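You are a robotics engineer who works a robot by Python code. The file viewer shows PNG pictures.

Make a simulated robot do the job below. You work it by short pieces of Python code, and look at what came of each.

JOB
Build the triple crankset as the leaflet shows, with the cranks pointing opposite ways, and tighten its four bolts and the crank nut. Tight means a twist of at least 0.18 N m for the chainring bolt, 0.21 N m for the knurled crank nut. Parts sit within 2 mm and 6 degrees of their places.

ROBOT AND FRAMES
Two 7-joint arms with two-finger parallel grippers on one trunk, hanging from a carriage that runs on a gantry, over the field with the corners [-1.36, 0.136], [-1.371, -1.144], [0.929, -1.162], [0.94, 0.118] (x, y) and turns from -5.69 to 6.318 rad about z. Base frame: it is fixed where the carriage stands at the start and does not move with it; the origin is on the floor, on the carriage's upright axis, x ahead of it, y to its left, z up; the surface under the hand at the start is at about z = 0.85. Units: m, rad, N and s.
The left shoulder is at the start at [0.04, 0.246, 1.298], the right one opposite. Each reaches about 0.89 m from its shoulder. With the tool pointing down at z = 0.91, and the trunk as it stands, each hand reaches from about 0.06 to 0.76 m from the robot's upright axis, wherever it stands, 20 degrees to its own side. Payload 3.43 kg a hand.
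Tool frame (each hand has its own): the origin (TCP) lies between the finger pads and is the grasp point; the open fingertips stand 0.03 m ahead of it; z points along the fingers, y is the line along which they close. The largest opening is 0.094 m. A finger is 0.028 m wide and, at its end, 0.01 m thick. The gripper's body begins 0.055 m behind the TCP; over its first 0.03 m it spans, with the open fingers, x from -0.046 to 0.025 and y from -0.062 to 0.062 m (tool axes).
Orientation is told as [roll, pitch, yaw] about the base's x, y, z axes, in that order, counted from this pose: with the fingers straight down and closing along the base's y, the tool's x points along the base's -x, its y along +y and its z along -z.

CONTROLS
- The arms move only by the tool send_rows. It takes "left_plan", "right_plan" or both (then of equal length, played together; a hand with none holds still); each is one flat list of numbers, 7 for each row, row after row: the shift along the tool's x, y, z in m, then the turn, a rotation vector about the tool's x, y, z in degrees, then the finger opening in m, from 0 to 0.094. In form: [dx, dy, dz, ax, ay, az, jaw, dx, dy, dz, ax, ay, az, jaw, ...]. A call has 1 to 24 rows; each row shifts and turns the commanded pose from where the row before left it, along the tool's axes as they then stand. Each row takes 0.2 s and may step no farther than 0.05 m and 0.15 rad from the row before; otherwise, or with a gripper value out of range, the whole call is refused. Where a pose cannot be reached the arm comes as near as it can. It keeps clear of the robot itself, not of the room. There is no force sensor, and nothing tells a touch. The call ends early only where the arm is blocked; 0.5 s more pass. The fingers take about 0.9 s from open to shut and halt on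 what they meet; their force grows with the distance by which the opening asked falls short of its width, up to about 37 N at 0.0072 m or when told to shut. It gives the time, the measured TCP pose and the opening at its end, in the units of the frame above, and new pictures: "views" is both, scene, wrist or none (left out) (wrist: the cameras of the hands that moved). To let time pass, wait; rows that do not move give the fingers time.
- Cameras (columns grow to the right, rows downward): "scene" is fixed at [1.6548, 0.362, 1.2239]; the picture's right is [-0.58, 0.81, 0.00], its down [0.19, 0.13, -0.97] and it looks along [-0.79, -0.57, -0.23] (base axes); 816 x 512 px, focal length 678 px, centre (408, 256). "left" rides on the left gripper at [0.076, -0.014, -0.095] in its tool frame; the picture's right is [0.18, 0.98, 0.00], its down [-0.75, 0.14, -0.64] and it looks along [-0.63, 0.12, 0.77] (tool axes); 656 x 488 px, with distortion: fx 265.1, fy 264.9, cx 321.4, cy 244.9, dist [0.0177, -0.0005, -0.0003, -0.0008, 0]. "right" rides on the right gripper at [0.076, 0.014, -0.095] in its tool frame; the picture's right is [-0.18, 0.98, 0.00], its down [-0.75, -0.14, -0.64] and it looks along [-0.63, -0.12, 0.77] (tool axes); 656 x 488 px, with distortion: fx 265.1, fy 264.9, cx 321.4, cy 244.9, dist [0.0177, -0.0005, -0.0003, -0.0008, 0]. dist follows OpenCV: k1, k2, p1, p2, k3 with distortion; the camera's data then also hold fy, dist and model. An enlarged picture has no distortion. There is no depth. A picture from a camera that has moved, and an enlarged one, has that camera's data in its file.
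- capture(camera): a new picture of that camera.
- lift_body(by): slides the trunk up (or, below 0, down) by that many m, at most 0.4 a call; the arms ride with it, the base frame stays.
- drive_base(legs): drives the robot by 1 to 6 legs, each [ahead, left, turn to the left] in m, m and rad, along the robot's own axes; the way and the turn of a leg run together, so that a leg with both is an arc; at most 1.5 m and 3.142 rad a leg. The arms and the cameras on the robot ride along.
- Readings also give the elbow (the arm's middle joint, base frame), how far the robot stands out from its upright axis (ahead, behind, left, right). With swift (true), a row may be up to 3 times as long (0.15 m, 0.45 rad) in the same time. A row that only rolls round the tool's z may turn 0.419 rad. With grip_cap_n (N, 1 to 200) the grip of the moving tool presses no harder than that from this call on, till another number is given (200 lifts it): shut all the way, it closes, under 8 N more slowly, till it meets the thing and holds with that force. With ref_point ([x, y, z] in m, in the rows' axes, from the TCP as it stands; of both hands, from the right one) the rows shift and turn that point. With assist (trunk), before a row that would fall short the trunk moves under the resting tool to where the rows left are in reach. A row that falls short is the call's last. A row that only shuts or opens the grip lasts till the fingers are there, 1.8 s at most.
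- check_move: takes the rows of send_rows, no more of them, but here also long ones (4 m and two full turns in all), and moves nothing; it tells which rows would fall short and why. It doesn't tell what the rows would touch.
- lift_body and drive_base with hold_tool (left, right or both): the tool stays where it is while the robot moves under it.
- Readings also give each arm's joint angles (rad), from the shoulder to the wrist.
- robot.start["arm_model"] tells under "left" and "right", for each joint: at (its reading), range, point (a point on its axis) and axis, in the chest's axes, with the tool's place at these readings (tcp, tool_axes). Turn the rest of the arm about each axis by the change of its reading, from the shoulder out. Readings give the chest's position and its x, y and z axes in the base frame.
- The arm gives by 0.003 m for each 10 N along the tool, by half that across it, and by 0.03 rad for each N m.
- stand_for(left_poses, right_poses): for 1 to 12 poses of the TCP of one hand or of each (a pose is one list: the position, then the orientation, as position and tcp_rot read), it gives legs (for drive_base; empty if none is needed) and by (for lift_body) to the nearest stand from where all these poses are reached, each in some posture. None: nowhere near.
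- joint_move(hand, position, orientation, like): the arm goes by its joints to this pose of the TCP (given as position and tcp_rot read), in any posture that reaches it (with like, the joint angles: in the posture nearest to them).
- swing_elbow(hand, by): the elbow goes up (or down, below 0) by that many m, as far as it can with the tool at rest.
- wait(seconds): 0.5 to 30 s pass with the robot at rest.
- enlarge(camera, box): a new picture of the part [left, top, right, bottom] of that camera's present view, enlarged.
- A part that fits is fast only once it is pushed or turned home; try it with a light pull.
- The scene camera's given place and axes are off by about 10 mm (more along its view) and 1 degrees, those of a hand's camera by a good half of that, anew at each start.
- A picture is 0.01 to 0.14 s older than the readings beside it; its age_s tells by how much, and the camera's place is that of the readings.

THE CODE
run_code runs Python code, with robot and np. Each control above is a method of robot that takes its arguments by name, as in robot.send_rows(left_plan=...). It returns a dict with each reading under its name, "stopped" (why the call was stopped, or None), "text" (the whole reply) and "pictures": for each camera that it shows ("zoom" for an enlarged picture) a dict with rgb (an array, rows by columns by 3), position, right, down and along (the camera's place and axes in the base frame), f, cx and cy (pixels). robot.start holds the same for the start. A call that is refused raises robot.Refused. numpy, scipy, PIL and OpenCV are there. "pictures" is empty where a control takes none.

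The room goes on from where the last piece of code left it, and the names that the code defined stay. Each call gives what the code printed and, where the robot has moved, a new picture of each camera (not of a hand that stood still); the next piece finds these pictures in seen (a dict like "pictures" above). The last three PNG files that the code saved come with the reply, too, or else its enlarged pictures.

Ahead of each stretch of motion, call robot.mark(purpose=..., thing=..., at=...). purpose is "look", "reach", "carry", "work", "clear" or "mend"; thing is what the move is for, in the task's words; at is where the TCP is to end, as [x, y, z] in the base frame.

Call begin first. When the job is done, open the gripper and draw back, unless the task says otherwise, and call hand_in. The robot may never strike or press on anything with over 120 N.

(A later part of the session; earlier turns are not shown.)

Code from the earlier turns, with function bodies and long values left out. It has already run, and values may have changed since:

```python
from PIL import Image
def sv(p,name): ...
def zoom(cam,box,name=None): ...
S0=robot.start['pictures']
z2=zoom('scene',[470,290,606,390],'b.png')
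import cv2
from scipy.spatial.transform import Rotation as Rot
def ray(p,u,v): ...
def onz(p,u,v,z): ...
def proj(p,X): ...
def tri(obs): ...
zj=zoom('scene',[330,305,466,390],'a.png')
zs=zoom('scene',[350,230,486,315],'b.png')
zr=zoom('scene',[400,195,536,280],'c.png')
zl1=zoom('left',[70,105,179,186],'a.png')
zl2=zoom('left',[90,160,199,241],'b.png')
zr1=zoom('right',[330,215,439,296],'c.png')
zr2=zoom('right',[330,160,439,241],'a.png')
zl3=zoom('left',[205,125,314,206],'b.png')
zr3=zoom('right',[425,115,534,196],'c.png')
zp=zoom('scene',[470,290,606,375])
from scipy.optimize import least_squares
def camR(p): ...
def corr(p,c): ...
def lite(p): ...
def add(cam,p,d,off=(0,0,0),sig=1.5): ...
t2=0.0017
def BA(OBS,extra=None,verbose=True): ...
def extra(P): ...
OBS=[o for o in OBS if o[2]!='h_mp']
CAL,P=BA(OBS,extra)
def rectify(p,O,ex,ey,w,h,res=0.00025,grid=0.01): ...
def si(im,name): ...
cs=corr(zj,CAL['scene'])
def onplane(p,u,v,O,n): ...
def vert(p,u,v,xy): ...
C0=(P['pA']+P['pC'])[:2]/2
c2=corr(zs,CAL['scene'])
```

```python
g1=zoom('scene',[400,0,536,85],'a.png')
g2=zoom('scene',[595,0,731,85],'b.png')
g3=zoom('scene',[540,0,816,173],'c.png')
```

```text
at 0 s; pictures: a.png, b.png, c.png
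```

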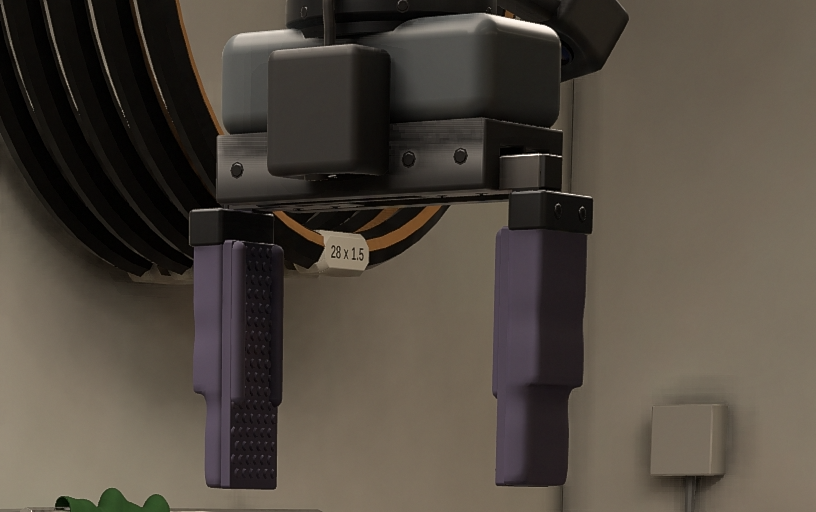

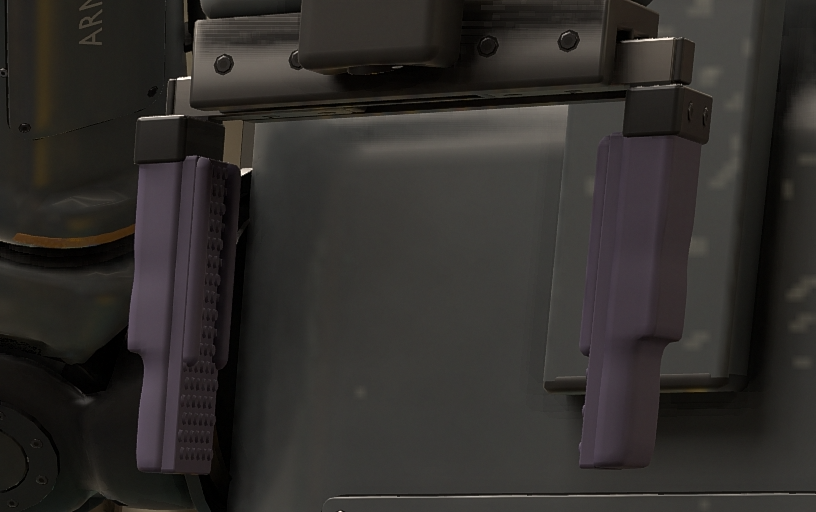

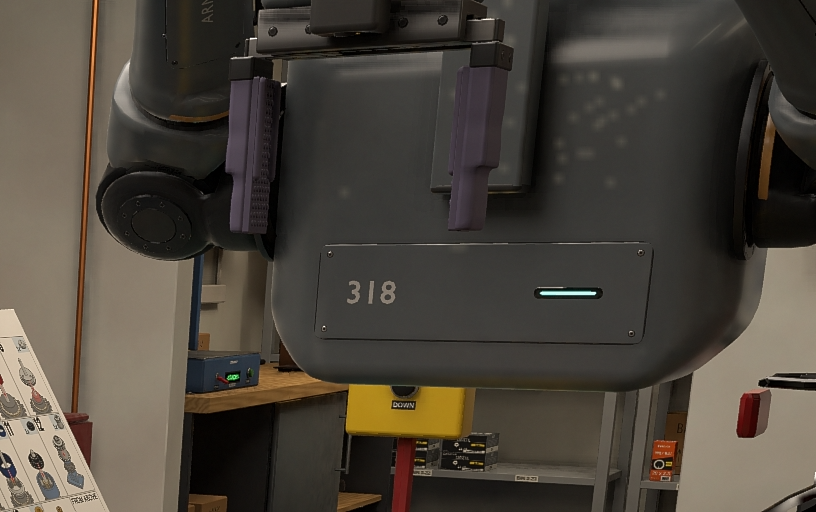

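```python
def toolR(rpy):
    return Rot.from_euler('xyz',rpy).as_matrix()@np.diag([-1.,1,-1])
st=robot.start
for h in('left','right'):
    p=np.array(st[h+'_position']);Rm=toolR(st[h+'_tcp_rot']);c=S0[h]
    print(h,st[h+'_position'],st[h+'_tcp_rot'],Rm.T@(c['position']-p),(Rm.T@camR(c)).T)
fl1=zoom('left',[160,165,269,246]);fl2=zoom('left',[370,195,479,276])
fr1=zoom('right',[160,175,269,256]);fr2=zoom('right',[390,140,499,221])
si(np.hstack([fl1['rgb'],fl2['rgb']]),'a.png');si(np.hstack([fr1['rgb'],fr2['rgb']]),'b.png')
pr=np.array(st['right_position'])
si(np.hstack([rectify(corr(g1,CAL['scene']),pr+[0.022,0,0.045],[0,1,0],[0,0,-1],0.16,0.17),rectify(corr(g1,CAL['scene']),pr+[0,0.057,0.045],[-1,0,0],[0,0,-1],0.16,0.17)]),'c.png')
```

```text
left [0.6047, 0.0563, 1.2749] [-0.001, -0.001, -0.001] [ 0.076  -0.0134 -0.0954] [[ 0.1854  0.9827 -0.0004]
 [-0.7534  0.1419 -0.6421]
 [-0.6309  0.1194  0.7666]]
right [0.5305, -0.3223, 1.2763] [0.0, -0.001, 0.0] [ 0.0784  0.0125 -0.0944] [[-0.1829  0.9831 -0.0002]
 [-0.7531 -0.1402 -0.6428]
 [-0.632  -0.1174  0.766 ]]
at 0 s; pictures: a.png, b.png, c.png
```

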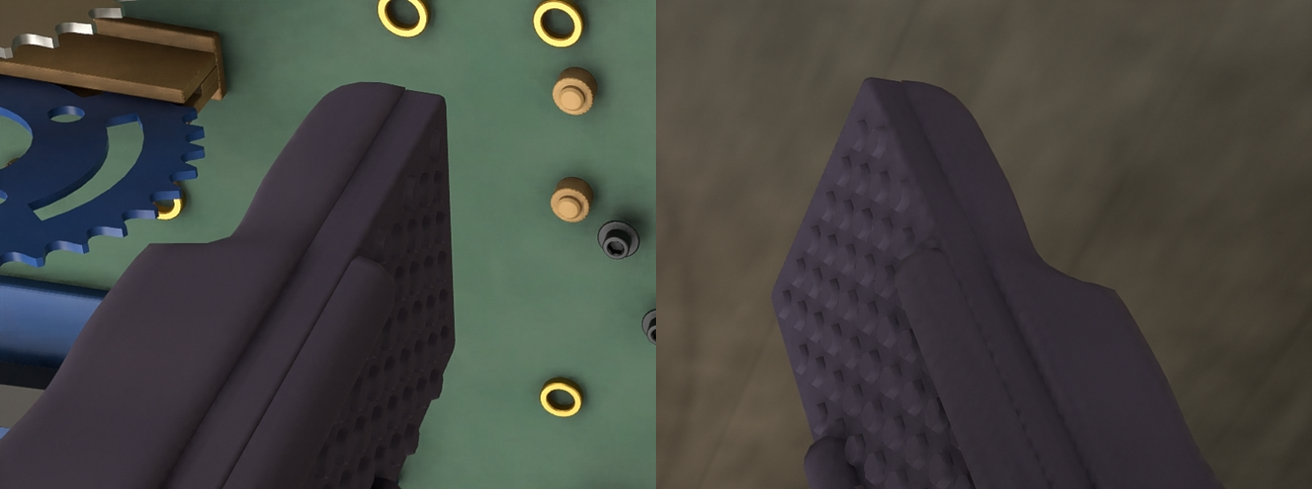

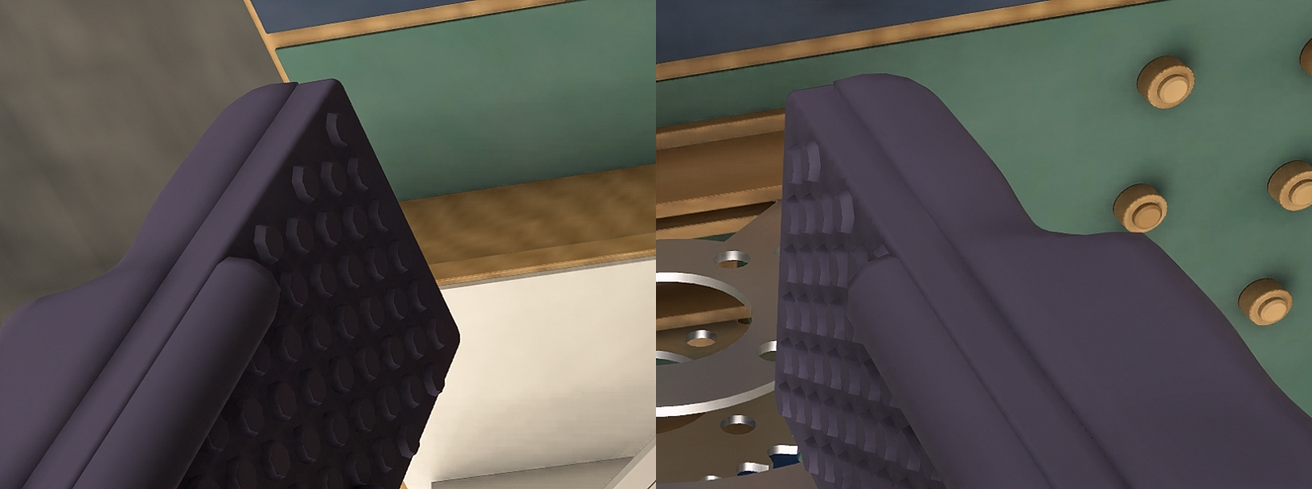

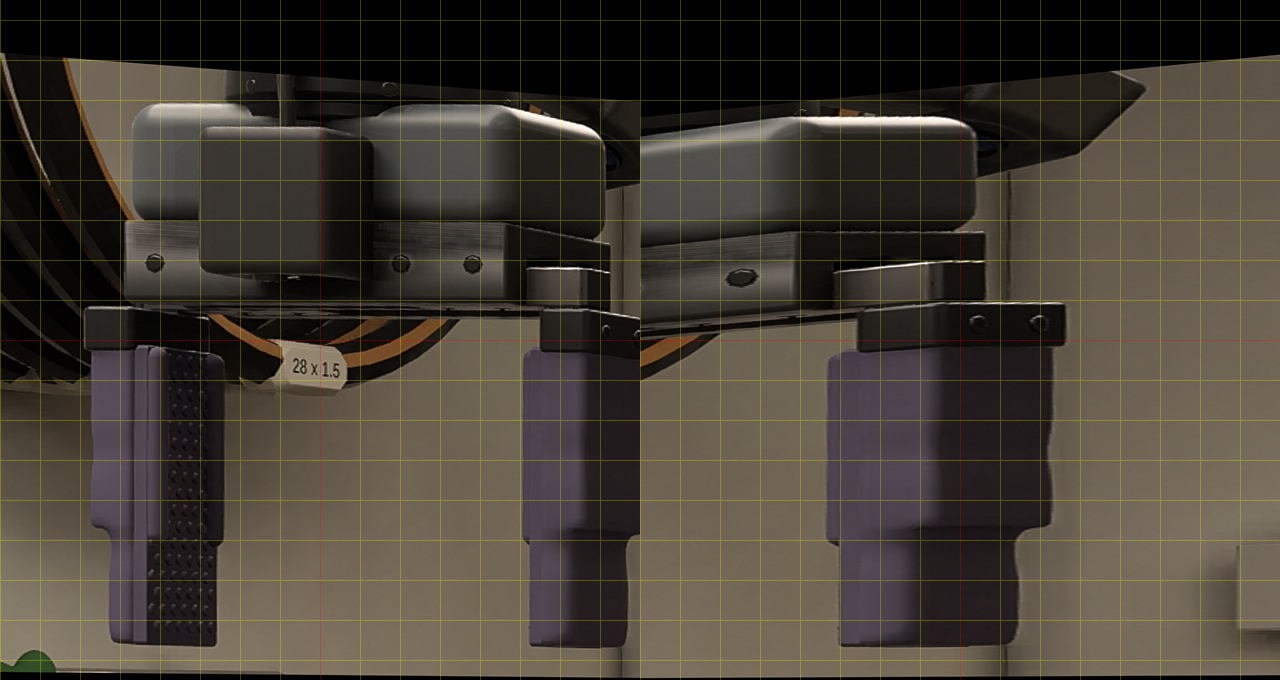

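```python
lib='''
def T_(p,Rm):
    T=np.eye(4);T[:3,:3]=Rm;T[:3,3]=p;return T
def inv(T):
    return T_(-T[:3,:3].T@T[:3,3],T[:3,:3].T)
def rv(v): return Rot.from_rotvec(np.array(v,float)).as_matrix()
def lg(Rm): return Rot.from_matrix(Rm).as_rotvec()
def dT(c): return T_(c[:3],rv(c[3:6]))
def ap(T,x): return np.asarray(x,float)@T[:3,:3].T+T[:3,3]
def Rz(d): return rv([0,0,np.radians(d)])
def Ry(d): return rv([0,np.radians(d),0])
def Rx(d): return rv([np.radians(d),0,0])
def rpy(Rm): return Rot.from_matrix(Rm@np.diag([-1.,1,-1])).as_euler('xyz')
def withT(p,Tc):
    q=dict(p);q['position']=Tc[:3,3].copy();q['right'],q['down'],q['along']=Tc[:3,0],Tc[:3,1],Tc[:3,2];return q
def camT(p): return T_(p['position'],camR(p))
'''
exec(lib)
NOM={'left':T_([0.076,-0.014,-0.095],camR(dict(right=[0.1840,0.9829,0],down=[-0.7530,0.1410,-0.6428],along=[-0.6318,0.1183,0.7660]))),
     'right':T_([0.076,0.014,-0.095],camR(dict(right=[-0.1840,0.9829,0],down=[-0.7530,-0.1410,-0.6428],along=[-0.6318,-0.1183,0.7660]))),
     'scene':camT(S0['scene'])}
D0=np.diag([-1.,1,-1])
SHOT={'L0':T_([0.6047,0.0568,1.2752],D0),'R0':T_([0.5294,-0.3225,1.2757],D0)}
# obs: cam, shot, intrinsics, name, u,v, off, sig
O2=[(c,{'scene':None,'left':'L0','right':'R0'}[c],p,n,u,v,off,sig) for c,p,n,u,v,off,sig in OBS]
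def add2(cam,shot,p,d,off=(0,0,0),sig=1.5):
    for n,(u,v) in d.items(): O2.append((cam,shot,lite(p),n,u,v,np.array(off,float),sig))
FO=[('left',lite(fl1),1,-1,0.094,444,96),('left',lite(fl1),-1,-1,0.094,455,343),('left',lite(fl2),1,1,0.094,210,78),('left',lite(fl2),-1,1,0.094,116,293),
    ('right',lite(fr1),1,-1,0.094,340,79),('right',lite(fr1),-1,-1,0.094,460,338),('right',lite(fr2),1,1,0.094,130,91),('right',lite(fr2),-1,1,0.094,120,400)]
# finger corners seen from the scene camera: shot, pic, sx, sy, width,u,v
FS=[('R0',lite(g1),-1,-1,0.094,233,489),('R0',lite(g1),1,-1,0.094,277,489),('R0',lite(g1),-1,1,0.094,496,486),('L0',lite(g2),-1,-1,0.094,176,474),('L0',lite(g2),1,-1,0.094,211,474),('L0',lite(g2),-1,1,0.094,579,468)]
def BA2(extra=None,verbose=True,P0=None):
    names=sorted({o[3] for o in O2});ix={n:i for i,n in enumerate(names)}
    shots=sorted(SHOT);sx={n:i for i,n in enumerate(shots)};ci={'scene':0,'left':1,'right':2}
    def nomcam(o): return withT(o[2],NOM[o[0]] if o[1] is None else SHOT[o[1]]@NOM[o[0]])
    X0=np.array([P0[n] if P0 and n in P0 else tri([(nomcam(o),o[4],o[5]) for o in O2 if o[3]==n])[0] for n in names])
    sg=np.array([[.008,.008,.014,.012,.012,.012],[.004]*3+[.007]*3,[.004]*3+[.007]*3]);ns=len(shots)
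    def unpack(x): return x[:18].reshape(3,6),x[18:21],x[21:21+6*ns].reshape(-1,6),x[21+6*ns:].reshape(-1,3)
    def res(x):
        C,F,S,X=unpack(x);r=[]
        M={c:NOM[c]@dT(C[i]) for c,i in ci.items()};TS={s:SHOT[s]@dT(S[sx[s]]) for s in shots}
        for cam,shot,p,n,u,v,off,sig in O2:
            r+=list((proj(withT(p,M[cam] if shot is None else TS[shot]@M[cam]),X[ix[n]]+off)[0]-[u,v])/sig)
        fp=lambda a,b,w:np.array([a*(0.013+F[0]),b*(w/2+F[1]),0.03+F[2]])
        for cam,p,a,b,w,u,v in FO: r+=list((proj(withT(p,M[cam]),fp(a,b,w))[0]-[u,v])/3)
        for s,p,a,b,w,u,v in FS: r+=list((proj(withT(p,M['scene']),ap(TS[s],fp(a,b,w)))[0]-[u,v])/2)
        r+=list((C/sg).ravel())+list(F/[0.003,0.0005,0.0005])+list((S/([0.0006]*3+[0.0015]*3)).ravel())
        if extra: r+=list(extra({n:X[ix[n]] for n in names}))
        return np.array(r)
    s=least_squares(res,np.r_[np.zeros(21+6*ns),X0.ravel()],x_scale=1e-3)
    C,F,S,X=unpack(s.x);n=len(O2)
    r=s.fun[:2*(n+len(FO)+len(FS))].reshape(-1,2)
    if verbose:
        print('rms',np.sqrt((r[:n]**2).mean()),'finger',np.abs(r[n:]).max());print(C,F)
        for k in shots: print(k,S[sx[k]])
        for o,e in zip(O2,r):
            if np.abs(e).max()>2: print('bad',o[0],o[1],o[3],e)
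    return {c:NOM[c]@dT(C[i]) for c,i in ci.items()},{k:SHOT[k]@dT(S[sx[k]]) for k in shots},{k:X[ix[k]] for k in names}
MNT,TS,P=BA2(extra,P0=P)
for k,v in P.items(): print(k,v)
```

```text
rms 0.24221705265380714 finger 1.0999892505031805
[[-0.0079 -0.0057  0.0017 -0.0073  0.0024  0.003 ]
 [ 0.0033 -0.0031 -0.0093  0.0039 -0.0122  0.0059]
 [ 0.0034  0.0032  0.0095 -0.      0.0018 -0.0096]] [0.0006 0.0006 0.    ]
L0 [ 0.0002 -0.0001 -0.      0.0002  0.0002  0.0004]
R0 [-0.0002  0.0001  0.0001  0.0002 -0.0001 -0.0004]
Bmb [ 0.7076 -0.2581  0.9267]
Bmt [ 0.7076 -0.258   0.9804]
Bpb [ 0.7081 -0.2047  0.9268]
Bpt [ 0.7081 -0.2043  0.9806]
Spt [ 0.7576 -0.2048  0.9407]
Umb [ 0.8074 -0.2584  0.9029]
Umt [ 0.8074 -0.2587  0.9563]
Upb [ 0.8083 -0.2051  0.9025]
Upt [ 0.8083 -0.2052  0.9563]
a1 [ 0.7071 -0.0512  0.8606]
a2 [ 0.751  -0.0517  0.8606]
a3 [ 0.7952 -0.0521  0.8606]
a4 [ 0.839  -0.0528  0.8606]
b1 [ 0.7076 -0.0013  0.8606]
b2 [ 0.7514 -0.0018  0.8606]
b3 [ 0.7956 -0.0021  0.8606]
b4 [ 0.8392 -0.0025  0.8606]
c1 [ 0.9333 -0.3133  0.8895]
c2 [ 0.9716 -0.3137  0.8895]
h_mm [ 0.9203 -0.354   0.8612]
h_pp [ 0.9851 -0.1324  0.8612]
pA [ 0.9803 -0.1952  0.9071]
pB [ 0.9807 -0.1416  0.9071]
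pC [ 0.9267 -0.1412  0.9072]
sp4 [ 0.7766 -0.1104  0.8543]
sp5 [ 0.7714 -0.0581  0.8544]
at 0 s; pictures: none, as the robot has not moved
```

```python
def sz(box,name=None):
    p=zoom('scene',box,name);return withT(p,MNT['scene'])
def szc(X,name=None):
    u,v=proj(withT(S0['scene'],MNT['scene']),X)[0]
    l=int(np.clip(u-68,0,816-136));t=int(np.clip(v-42,0,512-85))
    return sz([l,t,l+136,t+85],name)
k1=sz([160,280,296,365],'a.png')
k2=sz([135,365,271,450],'b.png')
k3=sz([265,355,401,440],'c.png')
```

```text
at 0 s; pictures: a.png, b.png, c.png
```

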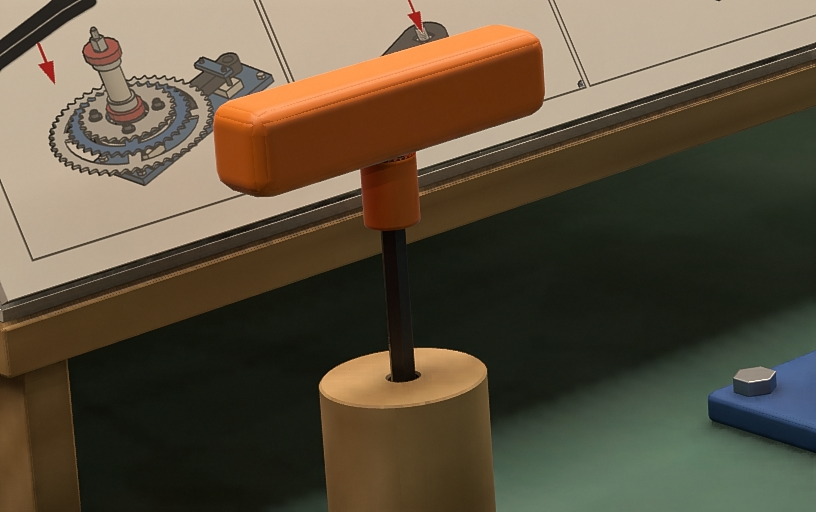

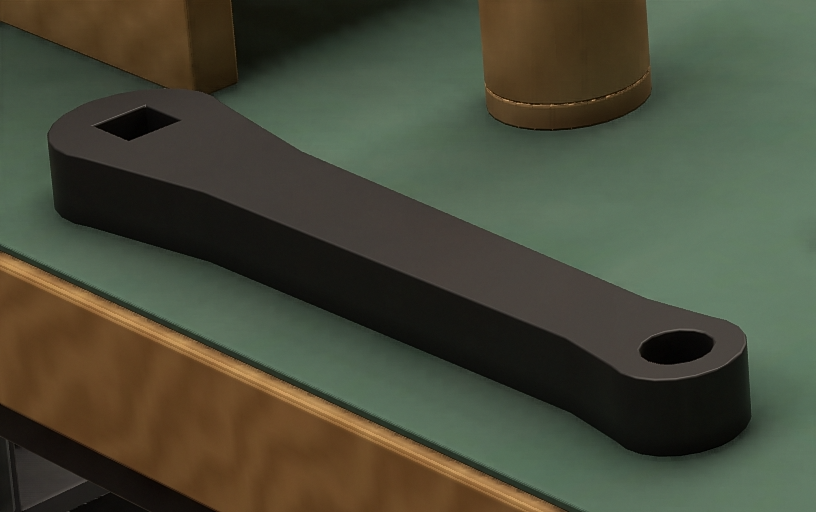

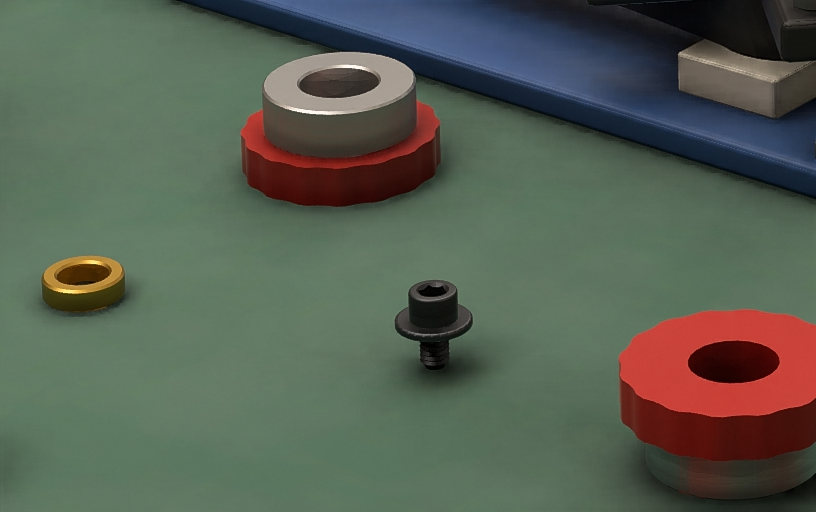

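```python
k4=sz([345,400,481,485],'a.png')
k5=sz([420,340,556,425],'b.png')
k6=sz([270,290,406,375],'c.png')
```

```text
at 0 s; pictures: a.png, b.png, c.png
```

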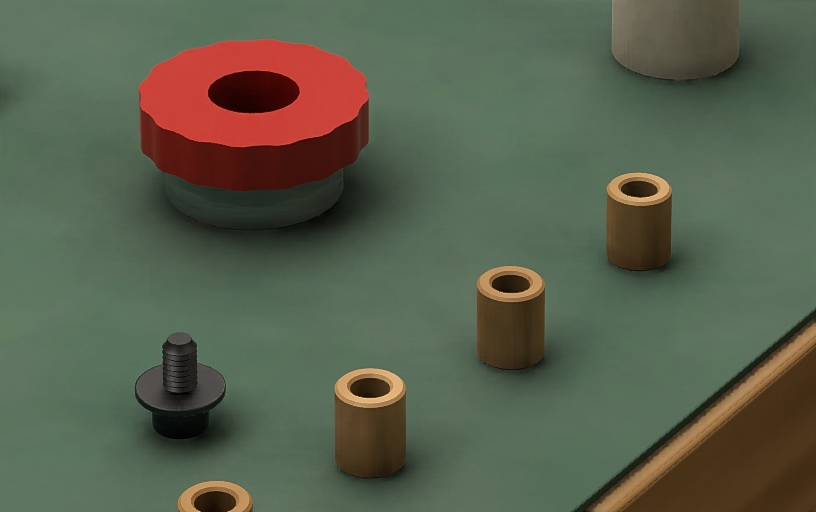

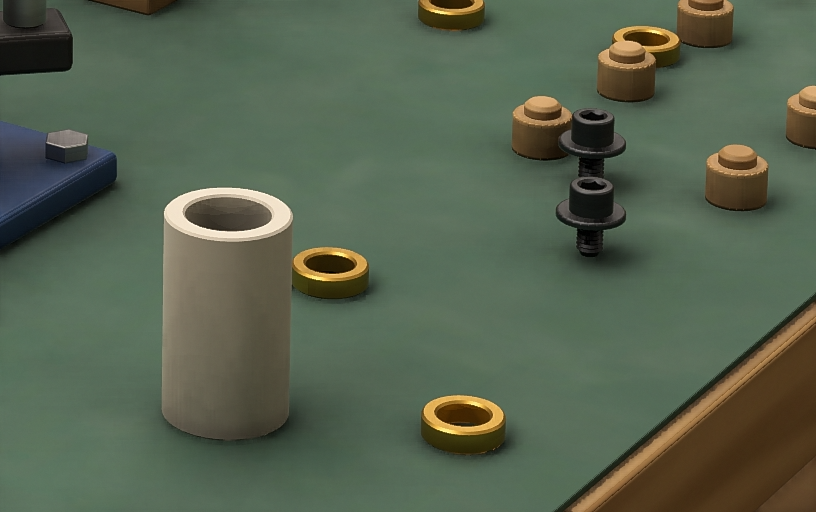

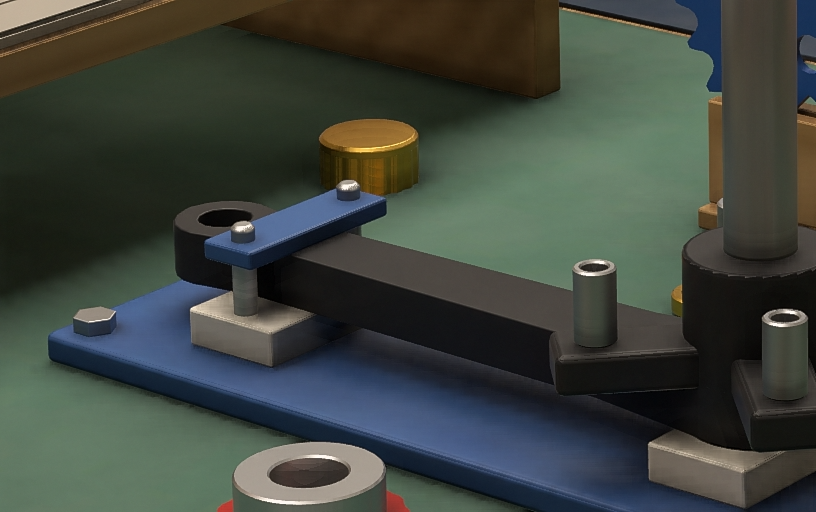

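```python
ZT=0.8495
def cyl(p,ul,ur,vfront,utop,vtop):
    # base: left/right silhouette columns and lowest row; top: centre pixel
    F=onz(p,(ul+ur)/2,vfront,ZT);o=np.array(p['position']);d=(F-o)*[1,1,0];d/=np.linalg.norm(d)
    r=0
    for _ in range(4):
        c=F+d*r;a=ray(p,ul,proj(p,c)[0][1])[1];b=ray(p,ur,proj(p,c)[0][1])[1]
        t=np.array([d[1],-d[0],0]);r=abs((onplane(p,ur,proj(p,c)[0][1],c,d)-onplane(p,ul,proj(p,c)[0][1],c,d))@t)/2
    return c,r,vert(p,utop,vtop,c[:2])-[0,ZT]
print('sp1',cyl(k3,43,126,311,83,271))
print('sp2',cyl(k5,421,506,453,463,411))
print('sp3',cyl(k5,292,369,298,330,261))
print('sleeve',cyl(k5,162,290,437,228,213),[vert(k5,u,213,(1.0,-0.033)) for u in(185,271)])
print('cupA',cyl(k3,243,440,205,339,82))
print('cupB',cyl(k4,165,344,228,253,92))
print('b1',cyl(k3,425,444,370,433,288))
print('b2',cyl(k5,581,599,256,592,184))
print('b4',cyl(k4,153,209,438,180,338))
print('tube1',cyl(k4,607,671,270,639,188),'tube2',cyl(k4,478,544,369,510,283),'tube3',cyl(k4,336,406,477,370,387))
print('keyholder',cyl(k2,486,651,130,568,90))
Lc=lambda p:withT(p,TS['L0']@MNT['left']);Rc=lambda p:withT(p,TS['R0']@MNT['right'])
print('nut top',tri([(k6,368,135),(Lc(zl1),99,420)]),[onz(k6,u,135,0.8645) for u in(319,418)])
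print('sp7',onz(Rc(zr1),389,87,ZT+.005),'sp8',onz(Rc(zr1),271,103,ZT+.005))
print('b3',tri([(k5,593,117),(Lc(fl1),616,247)]))
print('sp3',tri([(k5,330,261),(Lc(fl1),560,399)]))
print('cupA',tri([(k3,339,82),(Rc(zr1),337,411)]))
print('crank',[onz(k2,u,v,ZT+.016) for u,v in[(94,126),(147,105),(181,121),(129,141),(677,347)]])
c=cyl(k4,153,209,438,180,338)[0][:2]
print('b4 prof',[vert(k4,u,v,c)-[0,ZT] for u,v in[(135,386),(226,386),(163,365),(197,365),(180,386),(135,391)]])
c=cyl(k3,425,444,370,433,288)[0][:2]
print('b1 prof',[vert(k3,u,v,c)-[0,ZT] for u,v in[(395,319),(473,319),(409,290),(457,290),(418,288),(449,288)]])
c=cyl(k3,243,440,205,339,82)[0][:2]
print('cupA prof',[vert(k3,u,v,c)-[0,ZT] for u,v in[(241,136),(440,130),(263,85),(416,82),(297,83),(381,81)]])
c=cyl(k2,486,651,130,568,90)[0][:2]
print('key prof',[vert(k1,u,v,c)-[0,ZT] for u,v in[(403,377),(393,222),(364,220),(421,217),(388,160),(380,66),(384,300),(409,300)]])
print('handle ends',[onplane(k1,u,v,[c[0],c[1],0],[0,1,0]) for u,v in[(236,110),(520,30)]])
print('stand',onz(k6,538,97,ZT),onz(k6,560,90,ZT),onz(k2,197,94,ZT),onz(k2,238,82,ZT))
print('edge',onz(k2,0,246,ZT),onz(k2,580,511,ZT),onz(k4,575,511,ZT),onz(k4,815,308,ZT))
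sc2=withT(S0['scene'],MNT['scene'])
print('sp6',tri([(withT(z2,MNT['scene']),346,119),(Rc(zr3),92,66)]))
```

```text
sp1 (array([ 1.1178, -0.2304,  0.8495]), np.float64(0.00845754401677572), array([0.0001, 0.005 ]))
sp2 (array([0.9807, 0.0031, 0.8495]), np.float64(0.00851395268199957), array([-0.0004,  0.005 ]))
sp3 (array([ 0.9333, -0.0553,  0.8495]), np.float64(0.008410323248990367), array([-0.0003,  0.0049]))
sleeve (array([ 0.9986, -0.0422,  0.8495]), np.float64(0.0130905405459541), array([-0.0003,  0.0429])) [array([-0.0161,  0.8947]), array([0.0012, 0.8953])]
cupA (array([ 1.0392, -0.2306,  0.8495]), np.float64(0.021806382207510702), array([0.0004, 0.0196]))
cupB (array([ 1.0942, -0.0783,  0.8495]), np.float64(0.01713801879681292), array([-0.    ,  0.0191]))
b1 (array([ 1.1001, -0.1492,  0.8495]), np.float64(0.0018904436527600918), array([0.0002, 0.0169]))
b2 (array([ 0.8866, -0.0157,  0.8495]), np.float64(0.0019795285744074265), array([-0.0002,  0.0164]))
b4 (array([ 1.1685, -0.0376,  0.8495]), np.float64(0.004794522079105964), array([0.0001, 0.0161]))
tube1 (array([ 1.0743, -0.0039,  0.8495]), np.float64(0.005909905057623759), array([-0.0002,  0.0134])) tube2 (array([ 1.1165, -0.0042,  0.8495]), np.float64(0.005836331729520485), array([-0.0003,  0.0134])) tube3 (array([ 1.1585, -0.0047,  0.8495]), np.float64(0.005910847493045301), array([-0.0001,  0.0132]))
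keyholder (array([ 1.1085, -0.3344,  0.8495]), np.float64(0.017810269358490626), array([0.0005, 0.0018]))
nut top (array([ 0.8406, -0.3907,  0.8629]), [0.00021391766598436904, 0.00021391766598444995]) [array([ 0.8523, -0.3983,  0.8645]), array([ 0.8362, -0.3755,  0.8645])]
sp7 [ 0.8668 -0.2034  0.8545] sp8 [ 0.8668 -0.2499  0.8545]
b3 (array([ 0.8501, -0.0339,  0.8653]), [3.627797519863045e-05, 3.627797519878109e-05])
sp3 (array([ 0.9334, -0.0556,  0.8544]), [9.178333528618525e-05, 9.178333528622145e-05])
cupA (array([ 1.0393, -0.23  ,  0.8693]), [3.592653186722711e-05, 3.592653186717709e-05])
crank [array([ 1.199 , -0.3758,  0.8655]), array([ 1.186 , -0.3759,  0.8655]), array([ 1.1868, -0.3629,  0.8655]), array([ 1.1992, -0.3632,  0.8655]), array([ 1.1945, -0.1994,  0.8655])]
b4 prof [array([-0.0077,  0.0073]), array([0.0078, 0.0067]), array([-0.0029,  0.0111]), array([0.0029, 0.0109]), array([-0.   ,  0.007]), array([-0.0077,  0.0063])]
b1 prof [array([-0.0075,  0.0106]), array([0.0079, 0.0097]), array([-0.0046,  0.0167]), array([0.0049, 0.0162]), array([-0.0028,  0.0171]), array([0.0034, 0.0167])]
cupA prof [array([-0.0216,  0.008 ]), array([0.0224, 0.0067]), array([-0.0163,  0.0199]), array([0.0174, 0.0185]), array([-0.0088,  0.0199]), array([0.0097, 0.0192])]
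key prof [array([0.0006, 0.0549]), array([0.0008, 0.091 ]), array([-0.0053,  0.0921]), array([0.0068, 0.0916]), array([0.0007, 0.1053]), array([0.0003, 0.1267]), array([-0.0023,  0.0732]), array([0.003 , 0.0727])]
handle ends [array([ 1.146 , -0.3344,  0.9758]), array([ 1.0687, -0.3344,  0.9749])]
stand [ 0.7542 -0.3997  0.8495] [ 0.745  -0.3986  0.8495] [ 1.1552 -0.404   0.8495] [ 1.1458 -0.402   0.8495]
edge [ 1.2253 -0.3721  0.8495] [ 1.2269 -0.1901  0.8495] [1.152  0.0321 0.8495] [1.0725 0.0323 0.8495]
sp6 (array([ 0.6421, -0.124 ,  0.8581]), [0.00010065271122495837, 0.00010065271122497496])
at 0 s; pictures: none, as the robot has not moved
```

```python
AM=robot.start['arm_model']
ARM={h:dict(at=np.array(AM[h]['at']),lo=np.array(AM[h]['range'])[:,0],hi=np.array(AM[h]['range'])[:,1],pt=np.array(AM[h]['point']),ax=np.array([a/np.linalg.norm(a) for a in np.array(AM[h]['axis'])]),
      T=T_(AM[h]['tcp'],camR(dict(zip(('right','down','along'),np.array(AM[h]['tool_axes'])))))) for h in('left','right')}
def rod(a,t):
    K=np.array([[0,-a[2],a[1]],[a[2],0,-a[0]],[-a[1],a[0],0]]);return np.eye(3)+np.sin(t)*K+(1-np.cos(t))*K@K
def fk(h,q,full=False):
    A=ARM[h];Rm=np.eye(3);t=np.zeros(3);pts=[];axs=[]
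    for i in range(7):
        pts.append(Rm@A['pt'][i]+t);axs.append(Rm@A['ax'][i])
        Ri=rod(A['ax'][i],q[i]-A['at'][i]);t=t+Rm@(A['pt'][i]-Ri@A['pt'][i]);Rm=Rm@Ri
    T=T_(t,Rm)@A['T']
    return (T,np.array(pts),np.array(axs)) if full else T
def ik(h,Tc,q0,it=80,mid=0.3):
    A=ARM[h];q=np.clip(np.array(q0,float),A['lo'],A['hi']);qm=(A['lo']+A['hi'])/2;rg=(A['hi']-A['lo'])/2
    for k in range(it):
        T,pts,axs=fk(h,q,True)
        e=np.r_[Tc[:3,3]-T[:3,3],0.3*lg(Tc[:3,:3]@T[:3,:3].T)]
        J=np.vstack([np.cross(axs,T[:3,3]-pts).T,0.3*axs.T])
        Ji=J.T@np.linalg.inv(J@J.T+1e-4*np.eye(6))
        s=(q-qm)/rg;g=-(s**5)/rg*(mid if k<it-12 else 0)
        dq=Ji@e+(np.eye(7)-Ji@J)@g
        m=np.abs(dq).max()
        if m>0.3:dq*=0.3/m
        q=np.clip(q+dq,A['lo'],A['hi'])
        if m<1e-4:break
    T=fk(h,q);err=np.linalg.norm(np.r_[Tc[:3,3]-T[:3,3],0.3*lg(Tc[:3,:3]@T[:3,:3].T)])
    return q,err,np.minimum(q-A['lo'],A['hi']-q).min()
rng=np.random.default_rng(0)
def ikall(h,Tc,n=14):
    A=ARM[h];out=[]
    for i in range(n):
        q,e,m=ik(h,Tc,A['at'] if i==0 else rng.uniform(A['lo'],A['hi']))
        if e<1e-3 and not any(np.abs(q-o[0]).max()<0.3 for o in out): out.append((q,m))
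    return sorted(out,key=lambda o:-o[1])
def lean(az,th):
    # tool's +x (camera side) towards azimuth az, top of the tool leaning th degrees that way
    return Rz(az-180)@Ry(-th)@D0
print(lean(90,20))
for h in('left','right'):
    T,pts,axs=fk(h,np.zeros(7),True);print(h,T,pts,axs,sep='\n')
```

```text
[[-0.      1.      0.    ]
 [ 0.9397  0.     -0.342 ]
 [-0.342   0.     -0.9397]]
left
[[-1.     -0.0001 -0.0001  0.0399]
 [-0.0001  1.     -0.0001  0.246 ]
 [ 0.0001 -0.0001 -1.     -0.89  ]
 [ 0.      0.      0.      1.    ]]
[[ 0.04    0.1732  0.    ]
 [ 0.04    0.2462  0.    ]
 [ 0.04    0.2461 -0.1017]
 [ 0.0712  0.2461 -0.3388]
 [ 0.0399  0.2462 -0.6219]
 [ 0.0399  0.2462 -0.7   ]
 [ 0.0399  0.2461 -0.755 ]]
[[ 0.     -1.      0.    ]
 [ 1.      0.     -0.0001]
 [ 0.0001  0.      1.    ]
 [ 0.     -1.     -0.    ]
 [ 1.      0.     -0.0001]
 [ 0.     -1.      0.0001]
 [ 0.0001  0.0001  1.    ]]
right
[[-1.     -0.0001 -0.0001  0.0399]
 [-0.0001  1.      0.     -0.2463]
 [ 0.0001  0.     -1.     -0.89  ]
 [ 0.      0.      0.      1.    ]]
[[ 0.04   -0.1732  0.    ]
 [ 0.04   -0.2462  0.    ]
 [ 0.0401 -0.2462 -0.1016]
 [ 0.0713 -0.2462 -0.3388]
 [ 0.04   -0.2462 -0.6219]
 [ 0.04   -0.2462 -0.7   ]
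 [ 0.0399 -0.2462 -0.755 ]]
[[ 0.     -1.      0.    ]
 [-1.      0.      0.0001]
 [-0.0001 -0.     -1.    ]
 [ 0.     -1.      0.    ]
 [-1.     -0.      0.    ]
 [ 0.0001 -1.     -0.0001]
 [-0.0001  0.     -1.    ]]
at 0 s; pictures: none, as the robot has not moved
```

```python
def horiz(al,pitch,up):
    # tool comes from azimuth al, points at the spindle, pitched down; up=+1: tool y points up
    a=np.radians(al);z=-np.array([np.cos(a),np.sin(a),0]);y=np.array([0,0,up*1.]);x=np.cross(y,z)
    Rm=np.stack([x,y,z],1);t=np.cross([0,0,1.],z)
    return rv(t*np.radians(pitch))@Rm
SP=np.array([0.9535,-0.1682,0.])
poses={'left':{'big+':T_([0.708,-0.22,1.07],lean(90,8)),'big-':T_([0.708,-0.22,1.07],lean(-90,-8)),
 'place+':T_(SP+[-0.014,0.11,0.915],horiz(98,6,1)),'place-':T_(SP+[-0.014,0.11,0.915],horiz(98,6,-1)),
 'postB':T_([0.98,-0.14,0.935],lean(80,20)),'postC':T_([0.927,-0.14,0.935],lean(110,20)),'sp5':T_([0.77,-0.058,0.88],lean(180,20)),
 'sp6':T_([0.642,-0.10,0.88],lean(90,45)),'b4':T_([1.168,-0.04,0.89],lean(120,0)),'sp2':T_([0.98,0.0,0.88],lean(90,20))},
 'right':{'sp7':T_([0.867,-0.21,0.88],lean(-90,20)),'postA':T_([0.98,-0.2,0.935],lean(-80,20)),'postD':T_([0.927,-0.2,0.935],lean(-110,20)),
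 'sp1':T_([1.118,-0.23,0.88],lean(-120,20)),'key':T_([1.108,-0.334,0.99],lean(180,0)),'keyup':T_([1.0,-0.2,1.12],lean(180,0)),'crank':T_([1.194,-0.29,0.88],lean(-90,0)),'crank2':T_([1.194,-0.29,0.88],lean(90,0)),'nut':T_([0.84,-0.385,0.88],lean(90,15))}}
def chestT(b): return T_([b[0],b[1],b[3]],Rz(b[2]))
for b in [(0.5,-0.15,0,1.298),(0.6,-0.15,0,1.35)]:
    print('STAND',b)
    for h in poses:
        for n,T in poses[h].items():
            s=ikall(h,inv(chestT(b))@T,8)
            print(h,n,' | '.join('%s m%.2f'%(np.round(q,1),m) for q,m in s[:3]))
```

```text
STAND (0.5, -0.15, 0, 1.298)
left big+ [ 2.  -0.1 -1.7  2.3 -1.   0.1  2.4] m0.22
left big- [ 2.1 -0.1 -1.7  2.3 -1.   0.1 -0.7] m0.22
left place+ [ 0.9  0.9 -1.7  1.6  0.1  0.7 -0.7] m0.87 | [ 0.3  0.7 -0.7  1.6 -0.7  0.6 -1.2] m0.77
left place- [ 0.5  0.9 -1.2  1.6 -0.3  0.7  2.2] m0.79 | [ 0.3  0.7 -0.6  1.6 -0.8  0.5  1.9] m0.64
left postB [ 1.5  0.4 -1.8  1.6 -1.   0.1  1. ] m0.49
left postC [ 1.5  0.5 -1.8  1.9 -1.  -0.2  1.7] m0.48
left sp5 [ 1.6  0.  -2.3  2.3 -1.2 -0.7 -2.5] m0.20
left sp6 [ 0.4  1.1 -1.6  2.4 -0.3 -0.5  0.5] m0.10 | [ 3.   2.2  2.3  2.4 -0.7 -0.5  0.4] m0.00
left b4 [ 1.  -0.1 -0.1  0.5 -0.7 -1.5 -0.2] m0.31
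left sp2 [ 1.3  0.7 -1.8  1.7 -1.   0.   0.9] m0.50 | [ 0.2 -0.2 -0.   1.7  0.5 -1.9 -2. ] m0.08
right sp7 [ 1.2  0.6 -1.7  2.  -1.  -0.3  1.2] m0.46 | [ 1.5  0.5 -2.1  2.  -0.7 -0.2  1.3] m0.46 | [-0.1 -0.1 -0.4  2.   0.7 -1.9 -1.8] m0.11
right postA [ 1.5  0.5 -1.8  1.6 -1.   0.1  1. ] m0.46
right postD [ 1.4  0.6 -1.7  1.9 -1.  -0.2  1.6] m0.45 | [ 0.1 -0.1 -0.5  2.   0.7 -1.9 -1.4] m0.08
right sp1 [ 1.2  0.3 -1.5  1.1 -1.1 -0.1  1.1] m0.41 | [ 0.6 -0.2  0.2  1.2 -0.7 -1.5 -0.4] m0.18 | [ 0.5 -0.3  0.   1.2  0.4 -1.5 -1.3] m0.09
right key 
right keyup 
right crank [ 1.1 -0.1 -0.1  0.3 -0.1 -1.4 -1.3] m0.27
right crank2 [ 1.1 -0.1 -0.1  0.3 -0.  -1.4  1.8] m0.26
right nut 
STAND (0.6, -0.15, 0, 1.35)
left big+ [ 1.9 -0.4 -1.7  2.4 -1.1 -0.1  2.7] m0.05
left big- [ 1.9 -0.4 -1.7  2.4 -1.1 -0.1 -0.4] m0.05
left place+ [ 0.6  1.  -1.7  1.7  0.2  0.6 -0.9] m0.77 | [ 0.4  1.  -1.3  1.7 -0.1  0.6 -1. ] m0.77 | [-0.   0.7 -0.6  1.7 -0.8  0.5 -1.4] m0.69
left place- [ 0.1  0.9 -0.9  1.7 -0.4  0.6  1.9] m0.78 | [ 0.4  1.  -1.3  1.7 -0.1  0.6  2.1] m0.77
left postB [ 1.3  0.5 -1.8  1.8 -1.  -0.2  1.1] m0.50
left postC [ 1.2  0.5 -1.8  2.1 -1.  -0.5  1.8] m0.43 | [-0.3 -0.1 -0.5  2.1  0.3 -1.7 -1. ] m0.31 | [-0.1  0.  -0.7  2.1  0.8 -1.7 -1.3] m0.29
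left sp5 [-0.8 -0.  -0.8  2.3  1.2 -0.8 -0.8] m0.22 | [ 0.2  0.7 -1.3  2.3 -0.8 -1.6  2.2] m0.20 | [ 1.3 -0.3 -2.5  2.3 -1.4 -0.9 -1.9] m0.03
left sp6 [-0.4  1.  -1.1  2.3 -0.2 -0.5 -0.1] m0.21 | [ 0.1  1.  -1.6  2.3  0.  -0.5  0. ] m0.21
left b4 [ 1.4  0.2 -1.9  1.  -1.1  0.1  1.4] m0.34 | [ 0.5 -0.1 -0.   1.1 -0.8 -1.7 -0.2] m0.27
left sp2 [ 1.1  0.8 -1.7  1.9 -0.9 -0.2  0.9] m0.56
right sp7 [ 1.   0.7 -1.7  2.1 -0.9 -0.6  1.1] m0.40
right postA [ 1.3  0.6 -1.8  1.9 -1.  -0.2  1. ] m0.47
right postD [ 1.2  0.6 -1.7  2.1 -1.  -0.5  1.6] m0.38 | [-0.2  0.  -0.6  2.2  0.8 -1.7 -1.4] m0.26
right sp1 [ 1.1  0.5 -1.5  1.5 -1.  -0.3  1.3] m0.51 | [ 0.2 -0.3 -0.1  1.5  0.4 -1.5 -1.4] m0.09
right key [ 1.6  0.5 -2.   1.6 -1.2  0.1  2.6] m0.28
right keyup 
right crank [ 1.4  0.2 -1.9  0.8 -1.1  0.1  0.7] m0.34 | [ 0.6 -0.1 -0.3  1.   0.7 -1.6 -2. ] m0.26
right crank2 [ 1.4  0.1 -2.1  0.9 -1.1  0.2 -2.3] m0.40 | [ 0.6 -0.1 -0.3  1.   0.6 -1.6  1.2] m0.27
right nut [-0.5  0.4 -0.3  2.3 -0.2 -1.8  2.2] m0.19 | [-0.3  0.6 -0.6  2.3  0.3 -1.8  2.1] m0.18 | [-0.1  0.7 -0.9  2.2  0.7 -1.9  1.9] m0.15
at 0 s; pictures: none, as the robot has not moved
```

```python
m1=sz([70,280,206,365],'a.png')
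m2=sz([300,235,436,320],'b.png')
m3=sz([390,280,526,365],'c.png')
```

```text
at 0 s; pictures: a.png, b.png, c.png
```

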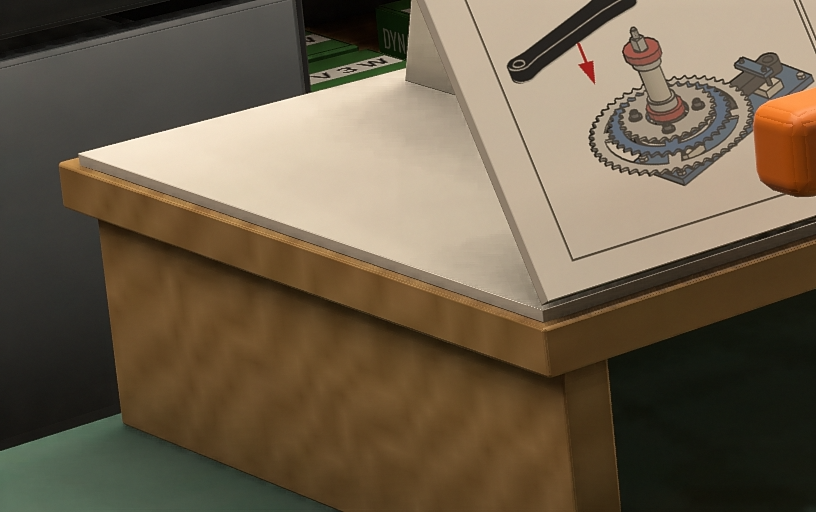

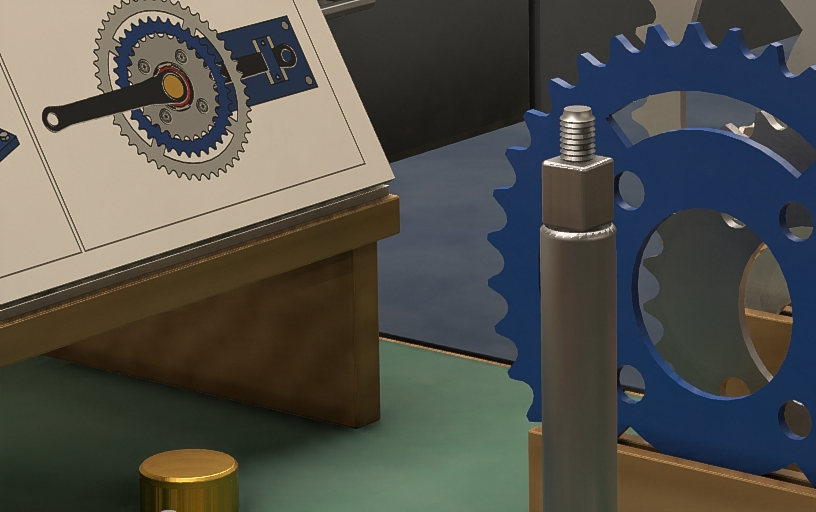

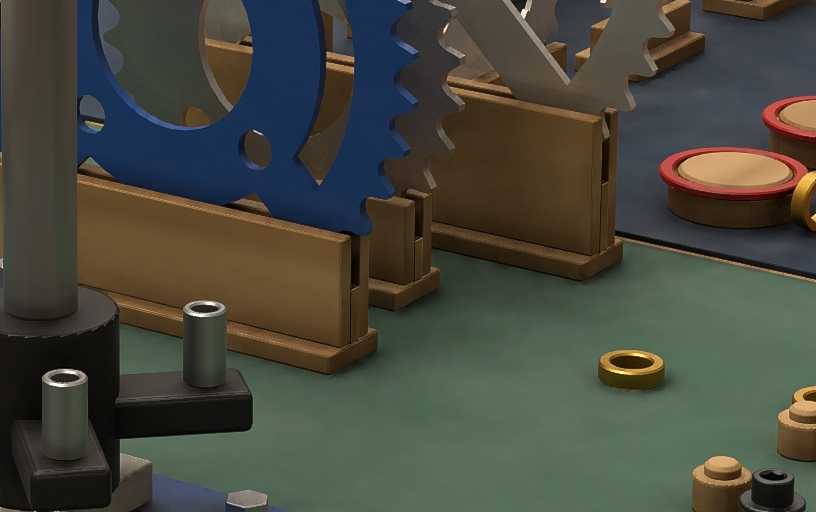

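```python
print('shelf',[onplane(m1,u,v,[1.160,0,0],[1,0,0]) for u,v in[(549,325),(551,377),(60,165),(545,303)]],'leg top',onplane(m1,565,377,[1.1552,0,0],[1,0,0]))
print('leaf top',onplane(sc2,78,124,[1.160,0,0],[1,0,0]),onplane(sc2,300,116,[0.745,0,0],[1,0,0]))
print('shelf far',[onplane(m2,u,v,[0.741,0,0],[1,0,0]) for u,v in[(400,195),(400,232),(395,180)]])
print('racks',[onz(m3,u,v,ZT) for u,v in[(330,374),(377,353),(393,310),(439,291),(582,281),(623,262)]])
print('rack tops',onplane(m3,341,238,[0.814,0,0],[1,0,0]),onplane(m3,405,202,[0.764,0,0],[1,0,0]),onplane(m3,593,119,[0.714,0,0],[1,0,0]))
print('red ring',[onz(m3,u,v,ZT+0.013) for u,v in[(658,170),(809,170),(734,169)]])
zz=withT(z2,MNT['scene'])
print([onz(zz,u,v,ZT+0.013) for u,v in[(277,92),(463,130),(362,46),(543,80),(663,171)]])
print(tri([(zz,463,129),(Rc(zr3),240,32)]))
print('plate',[onz(k6,50,358,ZT),onz(withT(zj,MNT['scene']),455,506,ZT),onz(withT(zj,MNT['scene']),657,392,ZT)])
cs=withT(zj,MNT['scene']);C0=SP[:2]
print('post B',[vert(cs,u,v,P['pB'][:2])-[0,ZT] for u,v in[(402,227),(448,227),(413,227),(437,227),(402,303),(448,303)]])
print('hub',[vert(cs,u,v,C0)-[0,ZT] for u,v in[(323,162),(479,162),(364,160),(437,160)]])
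c2=withT(zs,MNT['scene'])
print('spindle',[vert(c2,u,v,C0)-[0,ZT] for u,v in[(241,260),(316,260),(243,192),(313,192),(260,185),(296,185),(277,140)]])
ze=zoom('left',[180,60,289,141],'a.png')
```

```text
shelf [array([ 1.16  , -0.4012,  0.918 ]), array([ 1.16  , -0.4023,  0.9057]), array([ 1.16  , -0.6001,  0.9176]), array([ 1.16  , -0.4019,  0.923 ])] leg top [ 1.1552 -0.4043  0.9037]
leaf top [ 1.16   -0.5467  1.1863] [ 0.745  -0.5396  1.1843]
shelf far [array([ 0.741 , -0.3925,  0.9202]), array([ 0.741 , -0.3928,  0.9087]), array([ 0.741 , -0.3943,  0.9246])]
racks [array([ 0.8186, -0.1754,  0.8495]), array([ 0.7986, -0.1735,  0.8495]), array([ 0.7684, -0.1872,  0.8495]), array([ 0.7483, -0.1848,  0.8495]), array([ 0.7187, -0.1568,  0.8495]), array([ 0.6983, -0.1551,  0.8495])]
rack tops [ 0.814  -0.1754  0.8853] [ 0.764  -0.1866  0.8791] [ 0.714  -0.1573  0.8949]
red ring [array([ 0.655 , -0.1677,  0.8625]), array([ 0.63  , -0.132 ,  0.8625]), array([ 0.6416, -0.1502,  0.8625])]
[array([ 0.6413, -0.1501,  0.8625]), array([ 0.6423, -0.0821,  0.8625]), array([ 0.5772, -0.1495,  0.8625]), array([ 0.5772, -0.0818,  0.8625]), array([ 0.6433, -0.0138,  0.8625])]
(array([ 0.6387, -0.0836,  0.8616]), [3.1886527088946474e-07, 3.1886527073487175e-07])
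plate [array([ 0.9895, -0.3646,  0.8495]), array([ 0.992 , -0.1256,  0.8495]), array([ 0.9146, -0.1233,  0.8495])]
post B [array([-0.0051,  0.0576]), array([0.005 , 0.0575]), array([-0.0026,  0.0576]), array([0.0026, 0.0575]), array([-0.0052,  0.0398]), array([0.005 , 0.0397])]
hub [array([-0.0178,  0.059 ]), array([0.0178, 0.0587]), array([-0.0084,  0.0594]), array([0.0082, 0.0593])]
spindle [array([-0.0084,  0.1421]), array([0.0083, 0.1419]), array([-0.0078,  0.1577]), array([0.0077, 0.1576]), array([-0.004 ,  0.1593]), array([0.004 , 0.1592]), array([-0.0002,  0.1695])]
at 0 s; pictures: a.png
```

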